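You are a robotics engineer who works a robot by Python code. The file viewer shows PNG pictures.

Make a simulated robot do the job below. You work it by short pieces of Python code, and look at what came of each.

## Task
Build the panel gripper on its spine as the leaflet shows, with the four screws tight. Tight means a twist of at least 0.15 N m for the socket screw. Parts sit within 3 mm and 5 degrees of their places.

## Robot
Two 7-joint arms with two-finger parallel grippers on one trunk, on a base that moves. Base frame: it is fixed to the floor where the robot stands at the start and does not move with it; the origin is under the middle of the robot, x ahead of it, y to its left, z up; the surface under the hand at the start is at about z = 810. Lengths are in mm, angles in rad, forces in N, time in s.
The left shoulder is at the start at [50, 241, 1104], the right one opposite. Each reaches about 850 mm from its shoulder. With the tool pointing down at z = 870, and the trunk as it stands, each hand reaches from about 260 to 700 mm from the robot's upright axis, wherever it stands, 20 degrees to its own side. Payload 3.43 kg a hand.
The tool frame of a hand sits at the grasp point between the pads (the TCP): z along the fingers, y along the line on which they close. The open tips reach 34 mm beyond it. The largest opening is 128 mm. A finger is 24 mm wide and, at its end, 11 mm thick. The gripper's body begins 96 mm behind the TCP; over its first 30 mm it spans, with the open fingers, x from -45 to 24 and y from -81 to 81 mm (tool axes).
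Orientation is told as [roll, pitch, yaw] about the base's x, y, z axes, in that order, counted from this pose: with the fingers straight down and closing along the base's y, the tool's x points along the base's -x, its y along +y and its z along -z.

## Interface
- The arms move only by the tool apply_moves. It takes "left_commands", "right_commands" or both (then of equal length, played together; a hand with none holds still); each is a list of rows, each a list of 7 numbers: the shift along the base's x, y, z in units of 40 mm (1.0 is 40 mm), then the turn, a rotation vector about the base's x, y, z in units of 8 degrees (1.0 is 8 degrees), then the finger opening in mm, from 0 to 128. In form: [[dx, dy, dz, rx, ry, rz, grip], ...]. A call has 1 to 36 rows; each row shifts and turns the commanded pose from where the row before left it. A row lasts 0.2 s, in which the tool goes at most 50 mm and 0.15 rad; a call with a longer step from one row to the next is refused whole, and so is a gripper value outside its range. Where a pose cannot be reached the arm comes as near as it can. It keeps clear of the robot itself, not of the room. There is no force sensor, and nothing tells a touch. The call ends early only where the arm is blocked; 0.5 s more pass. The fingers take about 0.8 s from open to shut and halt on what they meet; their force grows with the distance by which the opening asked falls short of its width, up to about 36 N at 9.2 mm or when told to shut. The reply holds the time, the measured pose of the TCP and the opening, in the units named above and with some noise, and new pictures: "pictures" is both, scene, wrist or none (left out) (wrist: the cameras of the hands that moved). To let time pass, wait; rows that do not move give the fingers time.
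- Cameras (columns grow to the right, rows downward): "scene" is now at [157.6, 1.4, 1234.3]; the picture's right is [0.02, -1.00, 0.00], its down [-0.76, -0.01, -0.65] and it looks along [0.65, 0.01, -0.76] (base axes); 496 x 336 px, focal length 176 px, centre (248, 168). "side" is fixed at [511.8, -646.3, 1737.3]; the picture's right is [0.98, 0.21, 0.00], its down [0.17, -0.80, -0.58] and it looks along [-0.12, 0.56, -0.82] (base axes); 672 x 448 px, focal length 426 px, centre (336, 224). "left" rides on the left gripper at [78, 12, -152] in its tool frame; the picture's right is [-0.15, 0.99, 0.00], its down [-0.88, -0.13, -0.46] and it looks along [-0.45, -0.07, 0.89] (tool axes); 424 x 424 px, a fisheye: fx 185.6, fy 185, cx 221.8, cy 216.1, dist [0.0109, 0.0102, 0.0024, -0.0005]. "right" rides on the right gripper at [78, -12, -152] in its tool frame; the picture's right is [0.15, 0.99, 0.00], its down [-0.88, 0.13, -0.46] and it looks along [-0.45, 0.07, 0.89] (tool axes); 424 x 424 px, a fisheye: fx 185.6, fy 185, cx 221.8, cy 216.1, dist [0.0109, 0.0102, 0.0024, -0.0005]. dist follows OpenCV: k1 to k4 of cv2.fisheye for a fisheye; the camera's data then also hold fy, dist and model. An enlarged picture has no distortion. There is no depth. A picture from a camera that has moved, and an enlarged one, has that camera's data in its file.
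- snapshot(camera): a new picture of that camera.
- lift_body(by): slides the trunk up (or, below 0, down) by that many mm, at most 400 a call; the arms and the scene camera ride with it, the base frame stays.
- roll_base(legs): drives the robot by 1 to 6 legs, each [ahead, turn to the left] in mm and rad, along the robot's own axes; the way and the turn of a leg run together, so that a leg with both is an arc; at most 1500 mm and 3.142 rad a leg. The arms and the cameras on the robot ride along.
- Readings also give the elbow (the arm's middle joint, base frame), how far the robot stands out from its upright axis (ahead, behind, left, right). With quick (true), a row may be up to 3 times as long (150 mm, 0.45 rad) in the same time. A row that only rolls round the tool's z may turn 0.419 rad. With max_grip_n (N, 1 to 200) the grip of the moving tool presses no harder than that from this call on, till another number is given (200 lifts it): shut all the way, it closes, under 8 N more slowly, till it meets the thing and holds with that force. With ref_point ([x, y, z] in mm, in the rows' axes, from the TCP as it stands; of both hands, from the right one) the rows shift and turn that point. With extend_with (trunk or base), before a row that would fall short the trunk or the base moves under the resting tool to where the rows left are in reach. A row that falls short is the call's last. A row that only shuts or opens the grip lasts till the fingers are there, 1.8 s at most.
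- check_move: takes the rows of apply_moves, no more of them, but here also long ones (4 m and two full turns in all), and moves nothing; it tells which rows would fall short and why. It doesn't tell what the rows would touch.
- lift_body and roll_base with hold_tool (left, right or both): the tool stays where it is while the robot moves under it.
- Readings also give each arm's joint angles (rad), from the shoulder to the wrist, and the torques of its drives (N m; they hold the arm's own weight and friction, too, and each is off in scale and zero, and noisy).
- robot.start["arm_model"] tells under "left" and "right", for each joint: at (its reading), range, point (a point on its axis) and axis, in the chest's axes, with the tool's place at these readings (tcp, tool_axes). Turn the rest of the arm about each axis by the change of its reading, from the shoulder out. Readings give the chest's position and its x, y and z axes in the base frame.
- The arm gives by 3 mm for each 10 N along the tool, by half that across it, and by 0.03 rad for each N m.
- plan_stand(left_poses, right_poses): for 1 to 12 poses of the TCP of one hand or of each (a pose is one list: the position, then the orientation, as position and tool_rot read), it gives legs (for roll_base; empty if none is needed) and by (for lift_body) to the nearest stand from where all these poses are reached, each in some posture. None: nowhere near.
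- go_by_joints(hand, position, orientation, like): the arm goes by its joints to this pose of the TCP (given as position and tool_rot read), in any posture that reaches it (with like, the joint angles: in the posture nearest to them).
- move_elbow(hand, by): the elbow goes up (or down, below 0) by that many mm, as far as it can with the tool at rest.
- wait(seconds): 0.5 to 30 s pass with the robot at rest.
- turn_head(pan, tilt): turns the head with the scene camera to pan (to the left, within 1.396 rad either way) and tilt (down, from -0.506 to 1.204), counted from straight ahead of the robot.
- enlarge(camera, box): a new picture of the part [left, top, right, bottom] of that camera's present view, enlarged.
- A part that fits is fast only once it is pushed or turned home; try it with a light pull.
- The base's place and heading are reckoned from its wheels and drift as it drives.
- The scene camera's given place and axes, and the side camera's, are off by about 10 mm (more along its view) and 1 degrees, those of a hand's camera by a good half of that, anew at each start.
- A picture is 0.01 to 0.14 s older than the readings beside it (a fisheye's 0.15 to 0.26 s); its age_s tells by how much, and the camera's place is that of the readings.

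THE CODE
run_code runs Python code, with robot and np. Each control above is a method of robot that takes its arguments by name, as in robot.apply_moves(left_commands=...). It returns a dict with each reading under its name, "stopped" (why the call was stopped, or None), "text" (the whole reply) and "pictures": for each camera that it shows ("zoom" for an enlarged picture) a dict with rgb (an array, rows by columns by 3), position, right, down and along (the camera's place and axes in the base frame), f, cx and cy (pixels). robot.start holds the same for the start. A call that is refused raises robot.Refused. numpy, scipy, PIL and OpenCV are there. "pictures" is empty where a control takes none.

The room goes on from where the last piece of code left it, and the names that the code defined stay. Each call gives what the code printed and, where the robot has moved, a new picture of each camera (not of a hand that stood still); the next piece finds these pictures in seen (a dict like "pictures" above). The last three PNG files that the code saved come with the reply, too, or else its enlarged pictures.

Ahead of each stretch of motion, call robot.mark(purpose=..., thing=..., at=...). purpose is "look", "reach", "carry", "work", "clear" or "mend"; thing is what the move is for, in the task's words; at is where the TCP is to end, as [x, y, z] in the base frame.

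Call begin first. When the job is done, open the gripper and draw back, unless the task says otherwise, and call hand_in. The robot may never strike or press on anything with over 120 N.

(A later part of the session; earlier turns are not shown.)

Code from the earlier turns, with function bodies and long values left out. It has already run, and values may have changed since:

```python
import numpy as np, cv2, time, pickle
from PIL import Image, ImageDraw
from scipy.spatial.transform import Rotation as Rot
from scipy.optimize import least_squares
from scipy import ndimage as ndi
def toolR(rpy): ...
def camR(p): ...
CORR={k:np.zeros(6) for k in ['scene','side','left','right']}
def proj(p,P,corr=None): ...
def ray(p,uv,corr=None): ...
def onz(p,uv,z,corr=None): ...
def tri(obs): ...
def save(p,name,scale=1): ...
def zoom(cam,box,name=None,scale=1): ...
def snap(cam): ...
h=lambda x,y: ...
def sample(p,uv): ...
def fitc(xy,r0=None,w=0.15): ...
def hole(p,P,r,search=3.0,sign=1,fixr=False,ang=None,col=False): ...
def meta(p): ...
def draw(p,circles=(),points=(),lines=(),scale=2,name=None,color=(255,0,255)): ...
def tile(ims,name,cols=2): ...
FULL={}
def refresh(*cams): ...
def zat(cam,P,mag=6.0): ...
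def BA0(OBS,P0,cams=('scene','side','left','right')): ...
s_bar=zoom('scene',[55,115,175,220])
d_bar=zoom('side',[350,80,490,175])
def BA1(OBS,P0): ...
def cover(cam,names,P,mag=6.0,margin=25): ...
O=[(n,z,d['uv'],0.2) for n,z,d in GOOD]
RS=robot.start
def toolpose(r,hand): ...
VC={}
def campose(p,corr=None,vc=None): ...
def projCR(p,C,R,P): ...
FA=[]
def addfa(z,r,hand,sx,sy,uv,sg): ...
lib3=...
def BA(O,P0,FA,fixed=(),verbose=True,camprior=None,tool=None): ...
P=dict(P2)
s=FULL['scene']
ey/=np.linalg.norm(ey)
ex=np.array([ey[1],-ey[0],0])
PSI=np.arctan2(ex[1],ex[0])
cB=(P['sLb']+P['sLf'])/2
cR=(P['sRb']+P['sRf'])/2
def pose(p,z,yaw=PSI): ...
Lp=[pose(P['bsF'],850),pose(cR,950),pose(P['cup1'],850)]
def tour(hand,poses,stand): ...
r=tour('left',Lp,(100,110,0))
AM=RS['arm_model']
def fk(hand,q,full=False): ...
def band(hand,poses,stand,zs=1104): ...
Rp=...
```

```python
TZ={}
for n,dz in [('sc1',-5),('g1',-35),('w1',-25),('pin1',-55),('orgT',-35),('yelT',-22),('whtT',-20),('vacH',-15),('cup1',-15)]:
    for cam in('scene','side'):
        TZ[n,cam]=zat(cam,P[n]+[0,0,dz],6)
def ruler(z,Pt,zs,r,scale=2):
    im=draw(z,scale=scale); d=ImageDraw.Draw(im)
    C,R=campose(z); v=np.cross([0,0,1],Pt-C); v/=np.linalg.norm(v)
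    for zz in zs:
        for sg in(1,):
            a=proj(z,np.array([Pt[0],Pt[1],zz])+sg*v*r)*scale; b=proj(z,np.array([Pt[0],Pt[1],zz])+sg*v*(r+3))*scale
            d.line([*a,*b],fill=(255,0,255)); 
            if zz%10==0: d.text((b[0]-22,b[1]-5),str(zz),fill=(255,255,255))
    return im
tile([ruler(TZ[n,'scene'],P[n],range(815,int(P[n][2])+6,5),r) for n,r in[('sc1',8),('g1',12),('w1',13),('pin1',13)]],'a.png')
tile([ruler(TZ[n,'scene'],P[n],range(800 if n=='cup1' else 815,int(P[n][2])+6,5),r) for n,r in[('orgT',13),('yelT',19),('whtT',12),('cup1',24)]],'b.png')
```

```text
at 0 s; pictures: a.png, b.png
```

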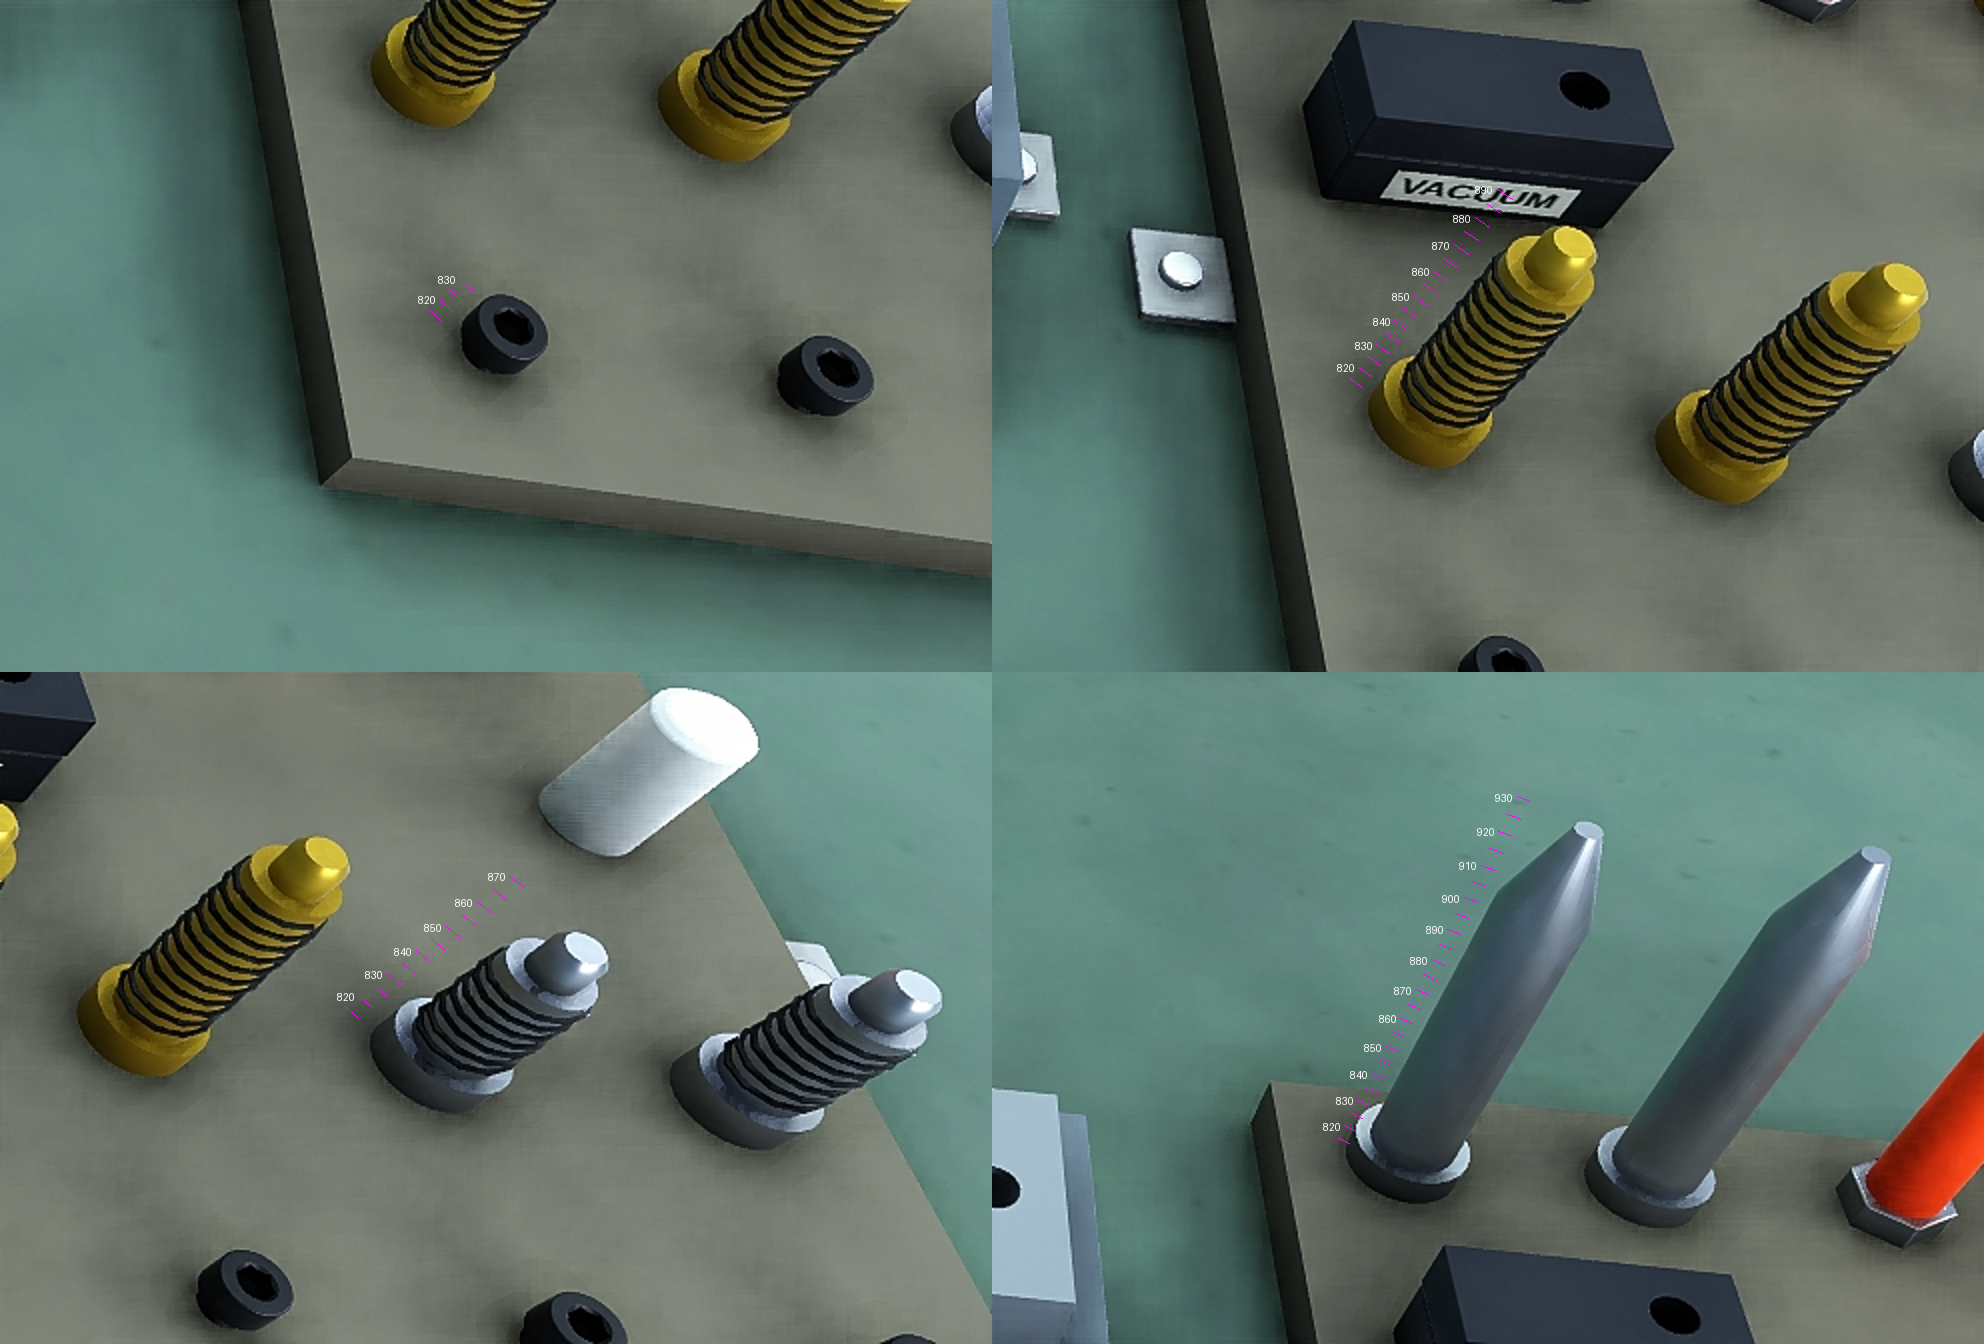

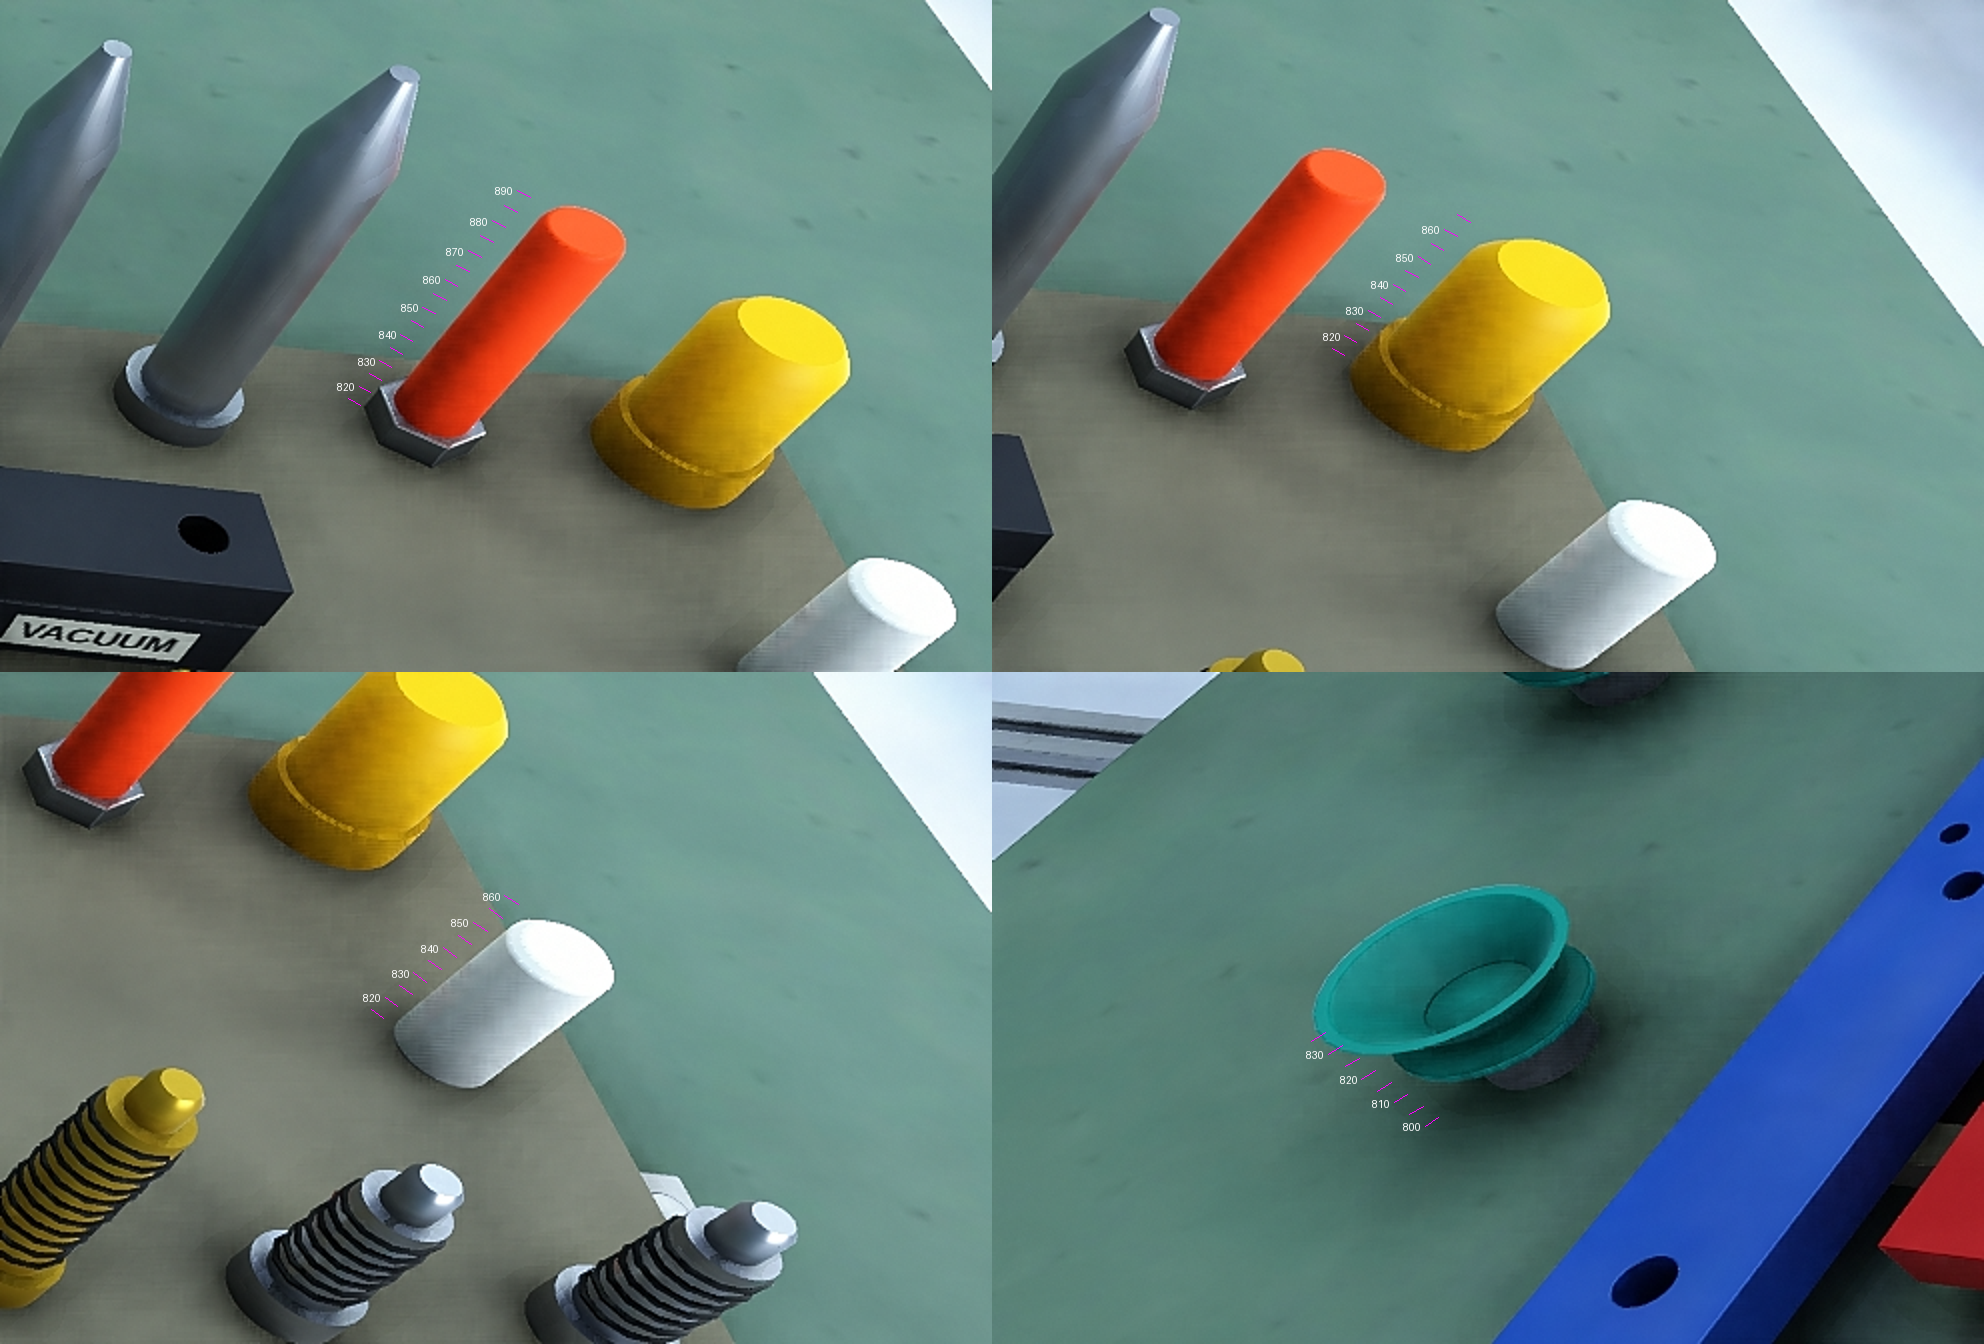

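```python
lib4=r'''
def rev_frame(t):
    return Rot.from_rotvec([t[0],t[1],0]).as_matrix()
def rev_points(p,prof,Pb,Rb,tops=(),step=5.0):
    """outline samples: (segment i, share s, angle a), and their normals in the picture"""
    C,R=campose(p); c=Rb.T@(C-Pb); prof=np.asarray(prof,float); S=[]
    pr=lambda X:projCR(p,C,R,Pb+X@Rb.T)
    pxmm=p['f']/np.linalg.norm(c); hulls=[]; th=np.linspace(0,2*np.pi,64,endpoint=False)
    circ=[pr(np.stack([r*np.cos(th),r*np.sin(th),z+0*th],-1)) for r,z in prof]
    for i in range(len(prof)-1): hulls.append(cv2.convexHull(np.vstack([circ[i],circ[i+1]]).astype(np.float32)))
    for i,(r,z) in enumerate(prof):
        n=int(np.clip(2*np.pi*r*pxmm/step,12,90)); a=np.linspace(0,2*np.pi,n,endpoint=False)
        X=lambda a:np.stack([r*np.cos(a),r*np.sin(a),z+0*a],-1)
        u=pr(X(a)); t=pr(X(a+1e-3))-u; N=np.stack([t[:,1],-t[:,0]],-1); N/=np.linalg.norm(N,axis=1)[:,None]
        N*=np.sign(((u-pr(np.array([0,0,z])))*N).sum(1))[:,None]
        for k in range(n): S.append((min(i,len(prof)-2),float(i==len(prof)-1),a[k],u[k],N[k],i in tops))
    D=np.hypot(c[0],c[1]); a0=np.arctan2(c[1],c[0])
    for i in range(len(prof)-1):
        (r0,z0),(r1,z1)=prof[i],prof[i+1]
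        if abs(z1-z0)<0.3: continue
        k=(r0+(r1-r0)/(z1-z0)*(c[2]-z0))/D
        if abs(k)>=1: continue
        for a in(a0+np.arccos(k),a0-np.arccos(k)):
            A=pr(np.array([r0*np.cos(a),r0*np.sin(a),z0])); B=pr(np.array([r1*np.cos(a),r1*np.sin(a),z1])); L=np.linalg.norm(B-A)
            if L<2: continue
            N=np.array([B[1]-A[1],A[0]-B[0]])/L; N*=np.sign((A-pr(np.array([0,0,z0])))@N); n=max(1,int(L/step))
            for s in (np.arange(n)+.5)/n:
                r=r0+s*(r1-r0); S.append((i,s,a,pr(np.array([r*np.cos(a),r*np.sin(a),z0+s*(z1-z0)])),N,False))
    H,W=p['rgb'].shape[:2]; out=[]
    for i,s,a,u,N,top in S:
        if not(4<u[0]<W-4 and 4<u[1]<H-4): continue
        if top or all(cv2.pointPolygonTest(hh,(float(u[0]),float(u[1])),True)<0.12 for hh in hulls): out.append((i,s,a,u,N))
    if not out: return None
    return [np.array(v) for v in zip(*out)]
def purple(I):
    r,g,b=I[...,0],I[...,1],I[...,2]
    return (b>g*1.22+2)&(r>g*0.93)&(r<b*0.95)&(b>28)
def edge_search(p,u,N,w,nopurple=True,sm=0.9,near=0.0):
    t=np.arange(-w-2,w+2.01,0.25); Tn=np.stack([-N[:,1],N[:,0]],-1)
    I=sum(sample(p,u[:,None]+t[None,:,None]*N[:,None]+k*Tn[:,None]) for k in(-1,0,1))/3
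    G=np.linalg.norm(ndi.gaussian_filter1d(I,sm*4,axis=1,order=1,mode='nearest'),axis=-1)*4
    G[:,abs(t)>w]=0; k=(G*np.exp(-near*(t/w)**2)).argmax(1); gm=G[np.arange(len(k)),k]
    Wt=np.clip(G-0.55*gm[:,None],0,None)*(abs(t[None]-t[k][:,None])<2.0); te=(Wt*t).sum(1)/(Wt.sum(1)+1e-9)
    ok=(gm>2.5)&(abs(t[k])<w-0.3)
    if nopurple: ok&=purple(I).mean(1)<0.12
    return te,gm,ok
def fit_rev(pics,proff,par,Pb,tilt=(0,0),free='xy',fpar=(),tops=(),ws=(2.5,1.2,0.7,0.5),skip=(),sig=None,nopurple=True,keep=None):
    """proff(par)->profile; free: letters of x y z a b (tilts); ws: search widths in mm"""
    Pb=np.array(Pb,float); tilt=np.array(tilt,float); par=np.array(par,float); fpar=list(fpar)
    fi=['xyzab'.index(c) for c in free]; v=np.r_[Pb,tilt,par]; v0=v.copy(); fi+=[5+i for i in fpar]
    sg=np.r_[[10,10,10,.1,.1] if sig is None else sig,np.full(len(par),3.)]
    for w in ws:
        E=[]
        for p in pics:
            o=rev_points(p,proff(v[5:]),v[:3],rev_frame(v[3:5]),tops)
            if o is None: continue
            i,s,a,u,N=o; C,R=campose(p); pxmm=p['f']/((v[:3]-C)@R[:,2])
            te,gm,ok=edge_search(p,u,N,max(w*pxmm,1.8),nopurple,near=0.7); ok&=~np.isin(i,skip)
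            if keep is not None: ok&=keep(p,i,s,a,u)
            E.append((p,C,R,i[ok],s[ok],a[ok],(u+te[:,None]*N)[ok],N[ok],pxmm))
        def res(x,split=False):
            vv=v.copy(); vv[fi]=x; pf=np.asarray(proff(vv[5:]),float); Rb=rev_frame(vv[3:5]); r=[]
            for p,C,R,i,s,a,e,N,pxmm in E:
                rz=pf[i]*(1-s[:,None])+pf[i+1]*s[:,None]
                X=vv[:3]+np.stack([rz[:,0]*np.cos(a),rz[:,0]*np.sin(a),rz[:,1]],-1)@Rb.T
                r.append(((projCR(p,C,R,X)-e)*N).sum(1))
            if split: return r
            return np.concatenate(r+[(x-v0[fi])/sg[fi]*1.5])
        s_=least_squares(res,v[fi],loss='cauchy',f_scale=max(0.5,w*1.2),x_scale=sg[fi]); v[fi]=s_.x
    r=res(v[fi],True)
    return dict(P=v[:3],tilt=v[3:5],par=v[5:],prof=np.asarray(proff(v[5:])),n=[int((abs(x)<0.8).sum()) for x in r],N=[len(x) for x in r],rms=[round(float(np.median(abs(x))*1.48),2) if len(x) else None for x in r],E=E,tops=tops)
def show_rev(p,F,scale=2,gain=1.0,crop=True):
    z=dict(p); z['rgb']=np.clip(p['rgb']*gain,0,255).astype(np.uint8); im=draw(z,scale=scale); d=ImageDraw.Draw(im)
    o=rev_points(p,F['prof'],F['P'],rev_frame(F['tilt']),F.get('tops',()))
    if o is None: return im
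    for u in o[3]*scale: d.ellipse([u[0]-1,u[1]-1,u[0]+1,u[1]+1],fill=(255,0,255))
    if crop:
        c=(o[3].max(0)+o[3].min(0))/2*scale; im=im.crop([int(c[0]-240),int(c[1]-240),int(c[0]+240),int(c[1]+240)])
    return im
'''
open('lib4.py','w').write(lib4); exec(lib4)
ZT=816.2
PF={
'sc':(lambda a:[(a[0],-a[1]),(a[0],0)],[6.5,8]),
'g':(lambda a:[(a[0],0),(a[0],a[1]),(a[2],a[1]),(a[2],a[3]),(a[4],a[3]),(a[4],a[6]-2.5),(a[5],a[6])],[10,8,8,62,5,3.5,72]),
'w':(lambda a:[(a[0],0),(a[0],a[1]),(a[2],a[1]),(a[2],a[3]),(a[4],a[3]),(a[4],a[6]-2.5),(a[5],a[6])],[11,8,8,41,5,3.5,51]),
'pin':(lambda a:[(a[0],0),(a[0],a[1]),(a[2],a[1]),(a[2],a[3]),(a[4],a[5])],[12,6,8.5,92,2.5,112]),
'org':(lambda a:[(a[0],6),(a[0],a[1]-1),(a[0]-1,a[1])],[8,71.5]),
'yel':(lambda a:[(a[0],0),(a[0],a[1]),(a[2],a[1]),(a[2],a[3]),(a[4],a[5])],[17,10,15,43,11,47]),
'wht':(lambda a:[(a[0],0),(a[0],a[1]-1.5),(a[0]-1.5,a[1])],[10,39]),
'cup':(lambda a:[(a[0],-a[1]),(a[0],-a[2]-3),(a[3],-a[2]-1),(a[3],-a[2]),(11,-13),(a[4],-1),(a[4],0)],[10,33,18,17.5,21.5])}
ims=[];FIT={}
for n,k in [('sc1','sc'),('g1','g'),('w1','w'),('pin1','pin'),('orgT','org'),('yelT','yel'),('whtT','wht'),('cup1','cup')]:
    f,a=PF[k]; top=k in('sc','cup'); Pb=np.array([P[n][0],P[n][1],P[n][2] if top else ZT]); pics=[TZ[n,'scene'],TZ[n,'side']]
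    F=fit_rev(pics,f,a,Pb,free='xyz' if top else 'xy',fpar=range(len(a)),tops=(len(f(a))-1,),nopurple=False); FIT[k]=F
    print(n,F['P'],F['P']-Pb,F['par'],F['n'],F['N'],F['rms'])
    ims+=[show_rev(p,F,2.5) for p in pics]
tile(ims,'a.png',4)
```

```text
sc1 [ 332.9  -230.97  829.75] [-0.16 -0.8   0.43] [6.39 8.03] [25, 31] [29, 33] [0.39, 0.43]
g1 [ 392.32 -238.64  816.2 ] [-0.13 -1.01  0.  ] [10.66  6.65  8.71 60.79  5.08  3.69 72.61] [67, 61] [79, 72] [0.38, 0.61]
w1 [ 377.14 -357.25  816.2 ] [-0.29 -1.23  0.  ] [10.63  7.77  7.86 40.86  3.87  3.58 50.69] [42, 43] [60, 56] [0.81, 0.4]
pin1 [ 530.74 -256.28  816.2 ] [-0.1  -0.21  0.  ] [ 13.46   0.67  10.42  86.89   3.01 112.27] [98, 72] [104, 80] [0.21, 0.28]
orgT [ 515.45 -375.03  816.2 ] [ 0.1  -0.31  0.  ] [ 8.91 72.27] [68, 50] [77, 77] [0.22, 0.76]
yelT [ 507.81 -434.24  816.2 ] [-0.06 -0.09  0.  ] [16.71 12.77 14.92 42.46 10.94 47.49] [75, 100] [77, 100] [0.24, 0.22]
whtT [ 438.56 -425.32  816.2 ] [ 0.1 -0.3  0. ] [ 9.9  40.35] [54, 50] [61, 51] [0.4, 0.33]
cup1 [481.09 503.38 833.73] [ 0.15 -0.5   0.84] [11.99 34.12 19.76 18.52 22.89] [68, 81] [81, 93] [0.51, 0.52]
at 0 s; pictures: a.png
```

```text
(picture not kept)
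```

```python
PF['g']=(PF['g'][0],[11,8,8.5,61.5,5,3.6,72.3]); PF['w']=(PF['w'][0],[12,8,9,40,5,3.6,51]); PF['pin']=(PF['pin'][0],[14,6,10.45,87,3,112.3]); PF['cup']=(PF['cup'][0],[12,34,18,20,25])
for n,k in [('g1','g'),('w1','w'),('pin1','pin'),('cup1','cup')]:
    f,a=PF[k]; top=k in('sc','cup'); Pb=np.array([P[n][0],P[n][1],P[n][2] if top else ZT]); pics=[TZ[n,'scene'],TZ[n,'side']]
    F=fit_rev(pics,f,a,Pb,free='xyz' if top else 'xy',fpar=range(len(a)),tops=(len(f(a))-1,),nopurple=False,ws=(1.2,.7,.5)); FIT[k]=F
    print(n,F['P'],F['P']-Pb,F['par'],F['n'],F['N'],F['rms'])
# bar thickness and width from the side picture
for nm,top,bot in [('blue',h(87,388),h(86,424)),('red',h(129,544),h(128,579)),('blue2',h(978,601),h(969,634)),('red2',h(832,714),h(822,749))]:
    A=onz(d_bar,np.array(top),827.5); zs=np.arange(800,827,.1); e=[np.linalg.norm(proj(d_bar,[A[0],A[1],z])-bot) for z in zs]; print(nm,A,827.5-zs[np.argmin(e)])
print(onz(d_bar,np.array(h(125,306)),827.5),onz(d_bar,np.array(h(168,457)),827.5))
robot.mark(purpose='reach',thing='blue bar (a stand that reaches the whole spine and the tray)',at=[429,329,1182])
th=float(np.arctan2(200,80))
r=robot.roll_base(legs=[[0,th],[float(np.hypot(80,200)),0],[0,-th]]); print(r['text']); LAST=r
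```

```text
g1 [ 392.33 -238.64  816.2 ] [-0.12 -1.01  0.  ] [10.69  8.05  8.7  60.87  4.96  3.67 72.68] [64, 59] [76, 72] [0.35, 0.61]
w1 [ 377.25 -356.6   816.2 ] [-0.19 -0.58  0.  ] [11.21  8.26  8.15 40.14  4.34  3.68 51.09] [35, 33] [53, 43] [0.56, 0.52]
pin1 [ 530.74 -256.28  816.2 ] [-0.11 -0.21  0.  ] [ 13.77   9.1   10.43  86.84   3.01 112.28] [101, 83] [104, 86] [0.22, 0.3]
cup1 [481.08 503.21 833.59] [ 0.14 -0.66  0.71] [12.03 33.85 16.68 20.82 25.7 ] [77, 95] [89, 102] [0.26, 0.21]
blue [377.99 392.55 827.5 ] 15.599999999997294
red [403.97 322.47 827.5 ] 15.299999999997226
blue2 [673.84 354.35 827.5 ] 14.399999999997021
red2 [631.4  294.31 827.5 ] 15.599999999997294
[383.55 435.6  827.5 ] [409.73 365.35 827.5 ]
time_s: 7.5
left_position: [437.9, 315.8, 1182.5]
left_tool_rot: [0.0, 0.0, -0.017]
left_width: 128.0
left_joint angles: [2.244, 0.531, -1.386, 1.623, 2.241, -2.011, 1.304]
left_joint torques: [11.02, 0.66, 4.38, -3.31, 0.02, -0.08, 0.19]
left_elbow: [357.9, 570.8, 1280.4]
right_position: [489.0, 11.8, 1131.7]
right_tool_rot: [0.002, -0.001, -0.018]
right_width: 128.2
right_joint angles: [2.073, 0.641, -1.379, 1.63, -1.096, 2.011, -2.002]
right_joint torques: [13.47, -2.0, 3.93, -2.29, -0.02, 0.04, 0.02]
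right_elbow: [351.8, -221.9, 1232.0]
trunk travel left (down, up): [-275.0, 126.0]
robot x, y, heading: [84.8, 193.0, -0.021]
stands out: [450.0, 280.0, 447.0, 477.0]
chest position: [87.6, 193.6, 1104.3]
chest axes: [[0.9998, -0.0176, 0.0], [0.0176, 0.9998, -0.0002], [0.0, 0.0002, 1.0]]
head pan, tilt: [0.016, 0.859]
at 8 s; pictures: scene, right, left, side
```

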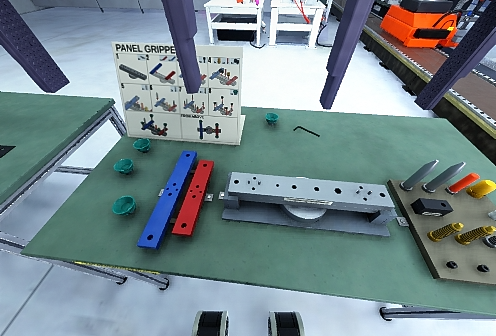

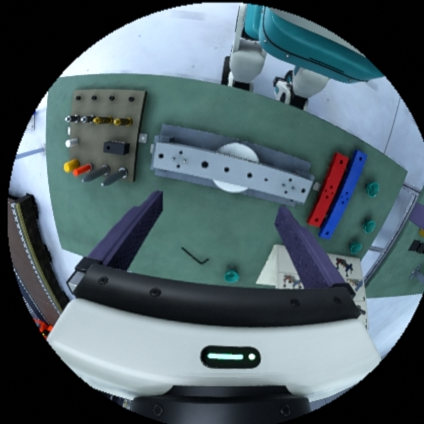

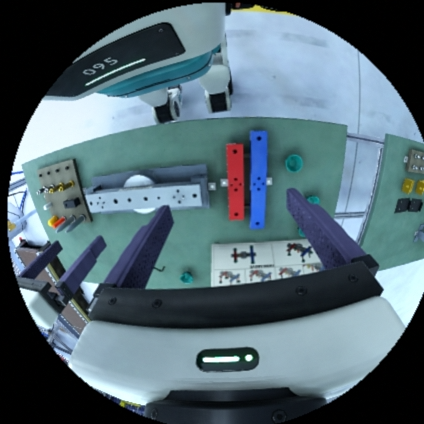

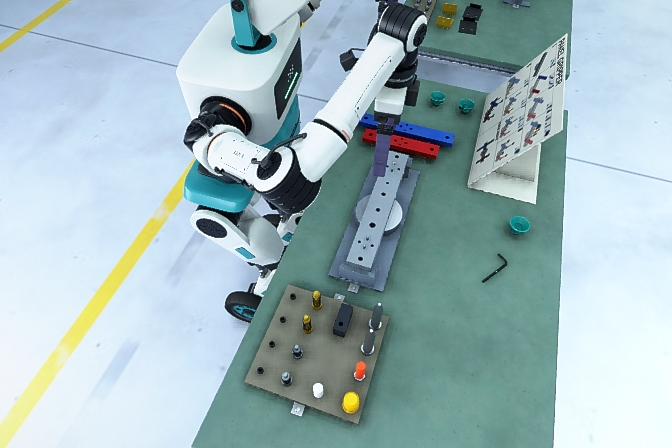

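```python
a=zoom('scene',[203,48,247,90]); b=zoom('scene',[203,82,247,120]); c=zoom('scene',[185,113,235,143]); d=zoom('scene',[130,110,180,142])
tile([draw(x,scale=2) for x in(a,b,c,d)],'a.png')
refresh('scene','side','left','right')
RAD={'endL':6.1,'endR':6.1,'org':6.1,'v2':6.1,'v1':4.1,'yel':8.1,'sLb':4.1,'sLf':4.1,'sRb':4.1,'sRf':4.1,'bF':6.3,'bB':6.3,'rF':6.3,'rB':6.3,'bsF':4.65,'bsB':4.65,'rsF':4.65,'rsB':4.65,'bdL':3.35,'bdR':3.35,'rdL':3.35,'rdR':3.35,'vacH':5.3}
cv=cover('scene',list(RAD),P)
tile([draw(z,circles=[(P[n],RAD[n]) for n in g],scale=1.5) for z,g in cv],'b.png')
```

```text
at 8 s; pictures: a.png, b.png
```

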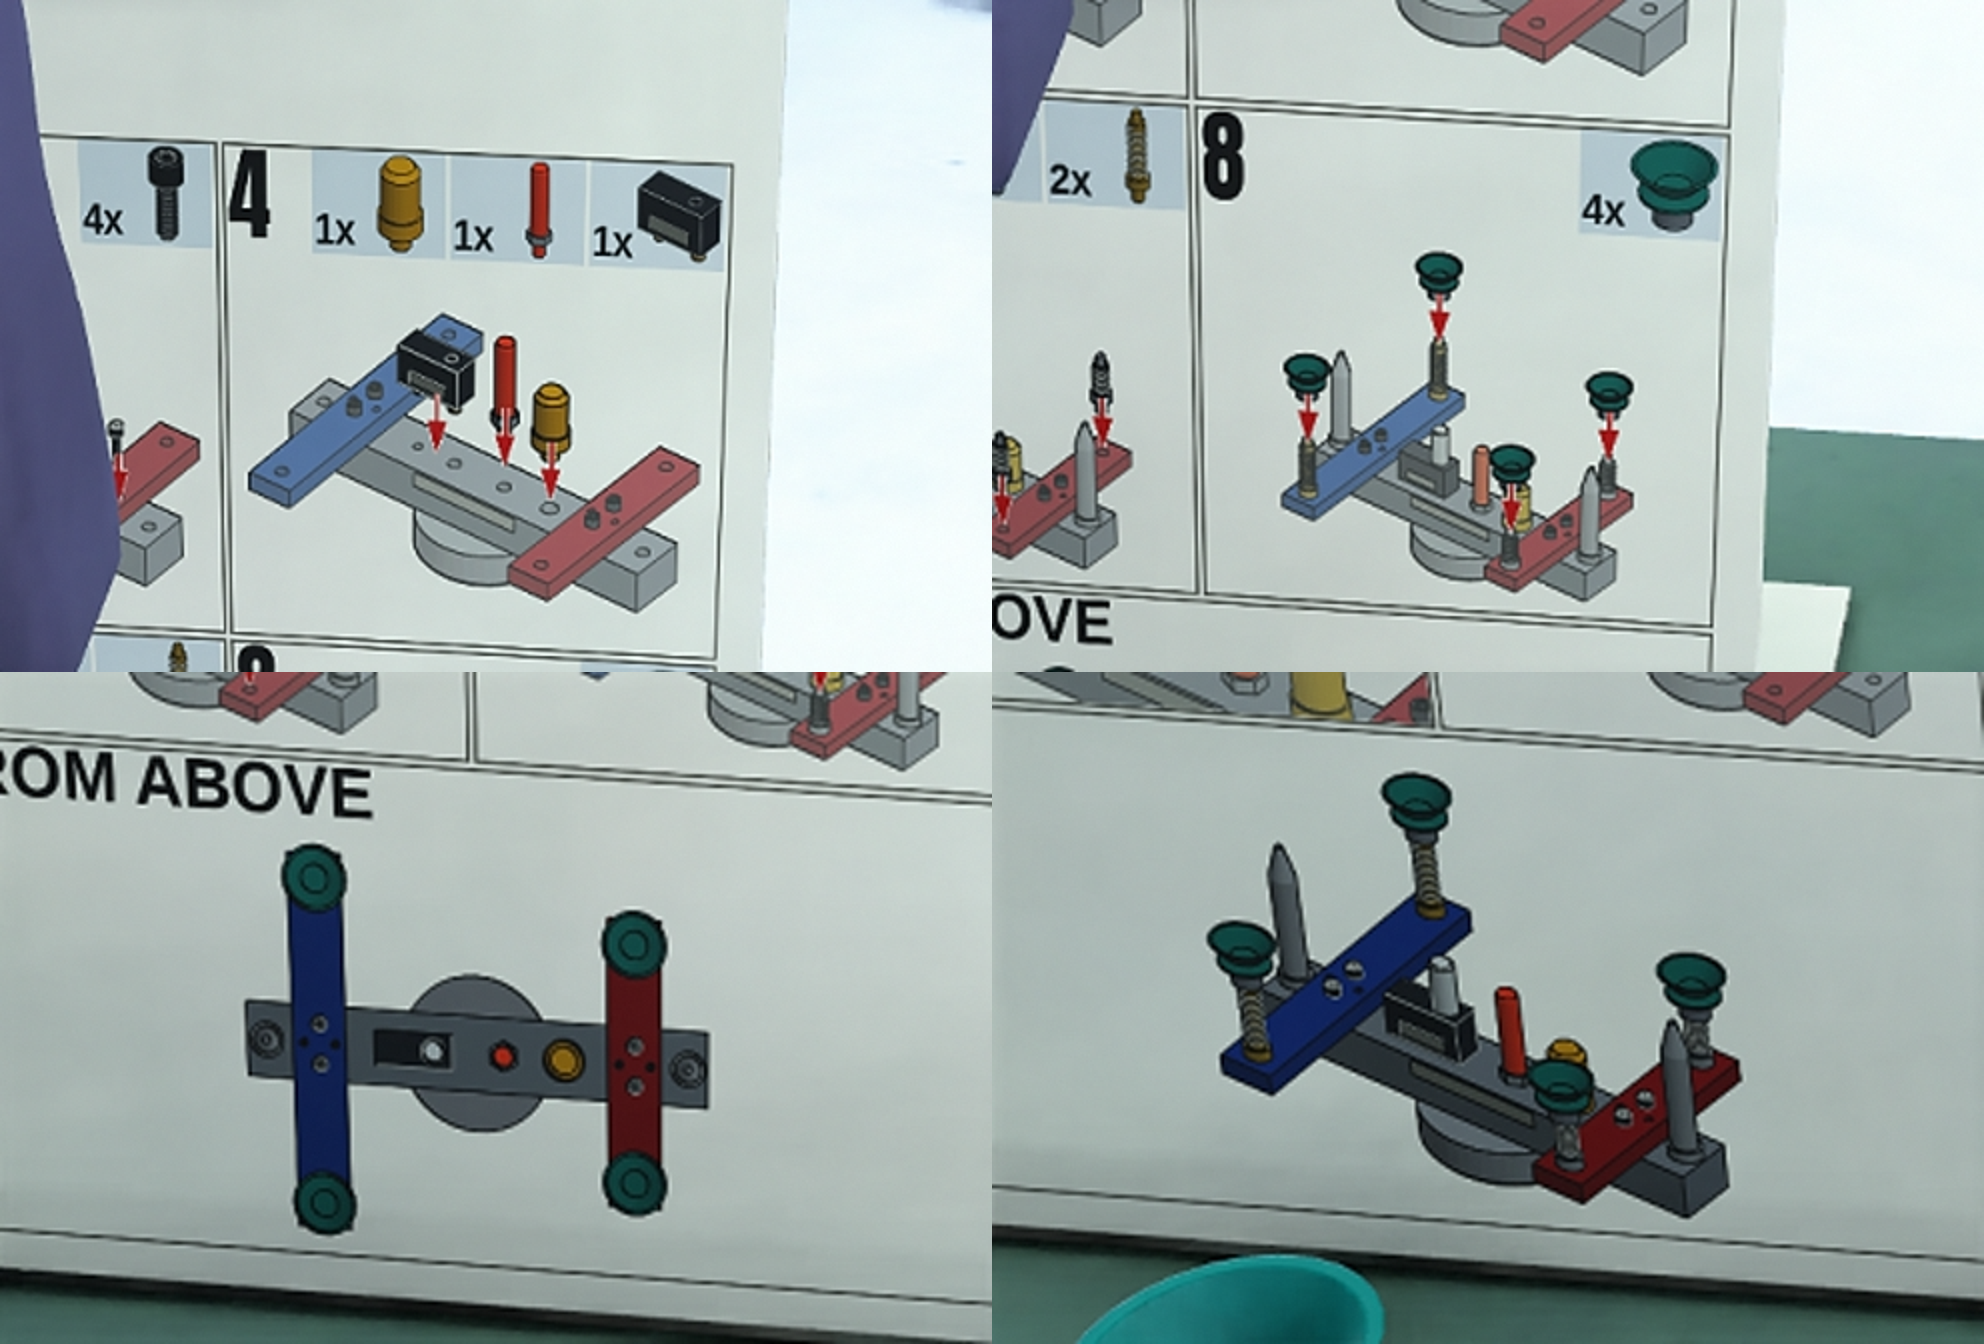

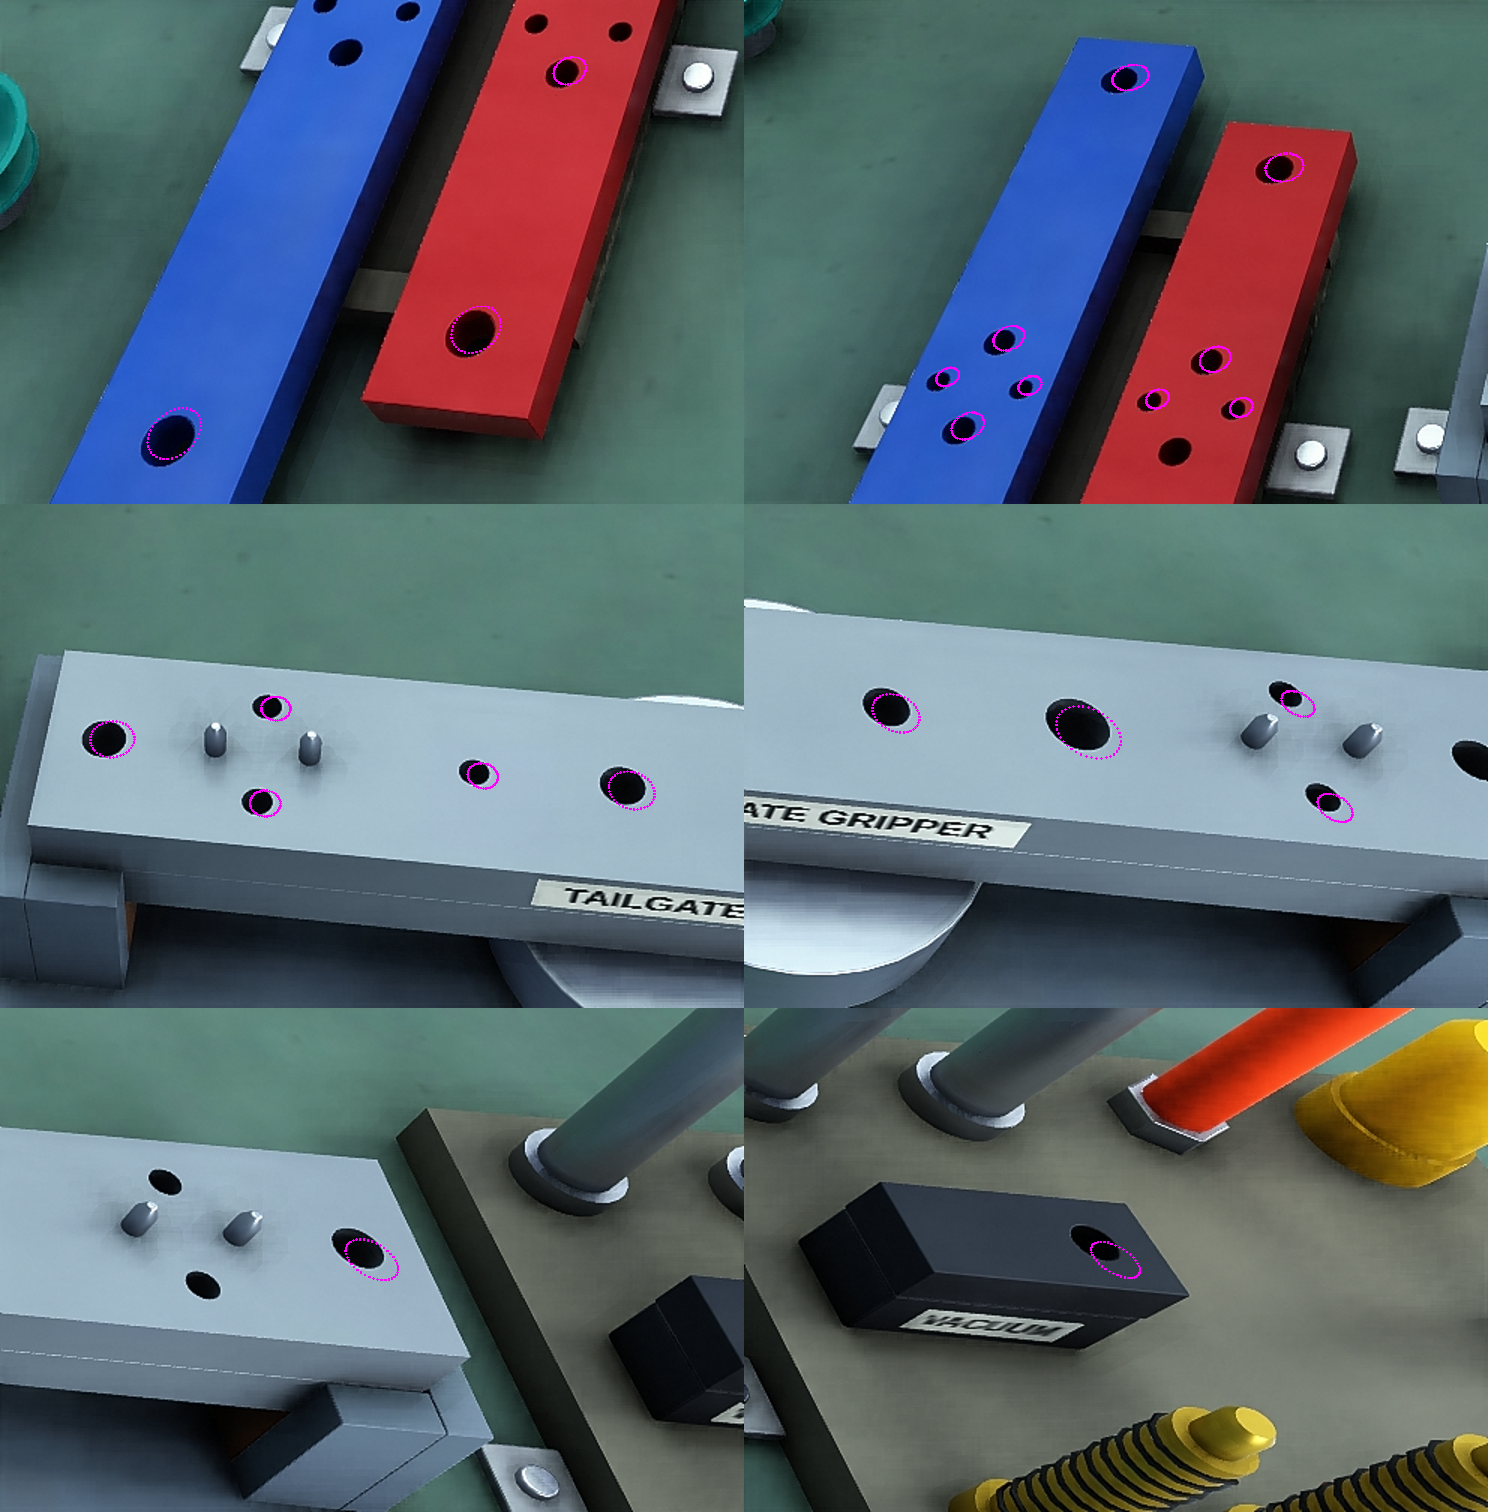

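```python
EPOCH=1; EP={0:np.zeros(3)}
def campose(p,corr=None,vc=None,ep=None):
    c=(CORR if corr is None else corr)[p['cam']]
    v=(VC if vc is None else vc).get(p.get('view'))
    R=p.get('_R')
    if R is None: R=p['_R']=camR(p)
    C=np.array(p['position'],float)
    if v is not None and not p.get('notv'):
        piv=p.get('piv',C); D=Rot.from_rotvec(v[3:]).as_matrix(); C=piv+D@(C-piv)+v[:3]; R=D@R
    C,R=C+R@c[:3],R@Rot.from_rotvec(c[3:]).as_matrix()
    e=(EP if ep is None else ep).get(p.get('epoch'))
    if e is not None and not p.get('noep'):
        cs,sn=np.cos(e[2]),np.sin(e[2]); D=np.array([[cs,-sn,0],[sn,cs,0],[0,0,1]]); C=D@(C-[500,50,0])+[500+e[0],50+e[1],0]; R=D@R
    return C,R
def epmove(X,e):
    cs,sn=np.cos(e[2]),np.sin(e[2]); D=np.array([[cs,-sn,0],[sn,cs,0],[0,0,1]]); return D@(X-np.array([500,50,0]))+[500+e[0],50+e[1],0]
for n,z,uv,sg in O: z['epoch']=0
for a in FA: a[0]['noep']=True
for z in TZ.values(): z['epoch']=0
def tag(z,cam):
    z=dict(z); z['cam']=cam; z['epoch']=0 if cam=='side' else EPOCH
    if cam!='side': z['view']=(cam,float(LAST['time_s']))
    if cam in('left','right'): z['piv']=np.array(LAST[cam+'_position'],float)
    return z
def zoom(cam,box,name=None,scale=1):
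    z=tag(robot.enlarge(camera=cam,box=[float(b) for b in box])['pictures']['zoom'],cam)
    if name: save(z,name,scale)
    return z
def snap(cam): return tag(robot.snapshot(camera=cam)['pictures'][cam],cam)
src=lib3
src=src.replace("o0=28+6*nv","eps=sorted(EP); oe=28+6*nv; o0=oe+3*len(eps); es=np.array([10,10,.02])")
src=src.replace("corr,fg,vc,P=un(x); r=[x[:o0]]","corr,fg,vc,P=un(x); r=[x[:o0]]; ep={e:x[oe+3*i:oe+3*i+3]*es for i,e in enumerate(eps)}")
src=src.replace("C,R=campose(p,corr,vc); r.append(((","C,R=campose(p,corr,vc,ep); r.append(((")
src=src.replace("for v,i in vidx.items()]).ravel(),np.array([P0","for v,i in vidx.items()]).ravel(),np.array([EP[e]/es for e in eps]).ravel(),np.array([P0")
src=src.replace("        for k,i in enumerate(ii):\n","        if p.get('epoch') in EP: j=oe+3*eps.index(p['epoch']); S[row:row+n,j:j+3]=1\n        for k,i in enumerate(ii):\n")
src=src.replace("CORR.update(corr);","EP.update({e:x[oe+3*i:oe+3*i+3]*es for i,e in enumerate(eps)}); CORR.update(corr);")
exec(src); open('lib3b.py','w').write(src)
def detect(cam,names,search=2.0,minn=55,mincon=1.5,PP=None,verbose=False):
    PP=P if PP is None else PP
    out=[]; cv=cover(cam,names,PP)
    for z,g in cv:
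        for n in g:
            d=hole(z,PP[n],RAD[n],search=search)
            ok=d is not None and d['n']>=minn and d['con']>mincon and abs(d['r']-RAD[n])<0.35
            if verbose and d: print(cam,n,(d['P']-PP[n])[:2],round(d['r'],2),d['n'],round(d['con'],1),ok)
            if ok: out.append((n,z,d))
    return out,cv
def addobs(det,sg=0.25):
    ms={}
    for n,z,d in det: O.append((n,ms.setdefault(id(z),meta(z)),d['uv'],sg))
refresh('scene','side','left','right')
det,cv=detect('scene',list(RAD),search=7); addobs(det); print(len(det))
B=BA(O,P,FA); print(EP)
for cam in('left','right'):
    det,cv=detect(cam,list(RAD),search=3); addobs(det); print(cam,len(det))
B=BA(O,P,FA); print(EP)
for k in ['endL','endR','bsF','rsF','sc1','cup4','t2']: print(k,P[k],B['sd'][k])
print({k:(v[:3],v[3:]*1000) for k,v in VC.items()})
```

```text
23
scene [ -2.14 -10.7   10.55] [-0.71  0.39  0.27] +- [0.39 0.88 0.85 0.05 0.05 0.05]
side [-0.73 -8.96  6.78] [-0.08  0.63 -0.15] +- [1.28 0.91 1.54 0.04 0.05 0.05]
left [-5.19 -5.36  1.28] [-0.16 -0.65 -0.13] +- [0.43 0.99 0.87 0.11 0.09 0.08]
right [ 0.74 -6.36 -0.3 ] [ 0.37 -0.01  0.43] +- [0.43 0.96 0.86 0.1  0.09 0.09]
finger [11.53 -0.42  0.55 33.91] rms 0.3200843316878259 fa 0.34925207343872233 it 2
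{0: array([1.67, 2.19, 0.01])}
left 23
right 23
scene [ -2.3  -10.45  10.57] [-0.66  0.42  0.27] +- [0.35 0.87 0.85 0.04 0.05 0.04]
side [-1.01 -9.64  7.35] [-0.1   0.64 -0.15] +- [1.24 0.8  1.32 0.03 0.05 0.05]
left [-5.16 -5.45  1.41] [-0.2  -0.66 -0.12] +- [0.36 0.96 0.84 0.09 0.07 0.07]
right [ 0.51 -6.62 -0.17] [0.27 0.06 0.48] +- [0.35 0.93 0.82 0.07 0.07 0.07]
finger [11.55 -0.43  0.54 33.9 ] rms 0.3701291993586824 fa 0.35924938652033916 it 2
{0: array([1.48, 2.49, 0.01])}
endL [515.9  219.63 876.23] [1.02 0.22 0.85]
endR [ 475.03 -124.8   876.22] [1.03 0.45 0.85]
bsF [511.08 398.84 828.3 ] [1.07 0.39 0.9 ]
rsF [503.32 333.45 828.36] [1.05 0.31 0.9 ]
sc1 [ 337.25 -229.09  829.69] [1.11 0.72 0.94]
cup4 [860.    92.8  833.94] [1.35 0.69 1.09]
t2 [ 288.06 -434.55  816.87] [1.18 0.95 1.07]
{('left', 0.0): (array([-0.35,  0.01, -0.07]), array([-0.64, -0.15,  0.19])), ('right', 0.0): (array([-0.11,  0.26,  0.12]), array([-1.74,  1.08, -0.01])), ('scene', 7.5): (array([-0.12,  0.  , -0.03]), array([-0.03,  0.18, -0.03])), ('left', 7.5): (array([ 0.28, -0.06,  0.12]), array([0.14, 0.02, 0.05])), ('right', 7.5): (array([0.59, 0.03, 0.02]), array([ 2.13, -1.32, -0.42]))}
at 8 s; pictures: 136_zoom.png, 137_zoom.png, 138_zoom.png
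```

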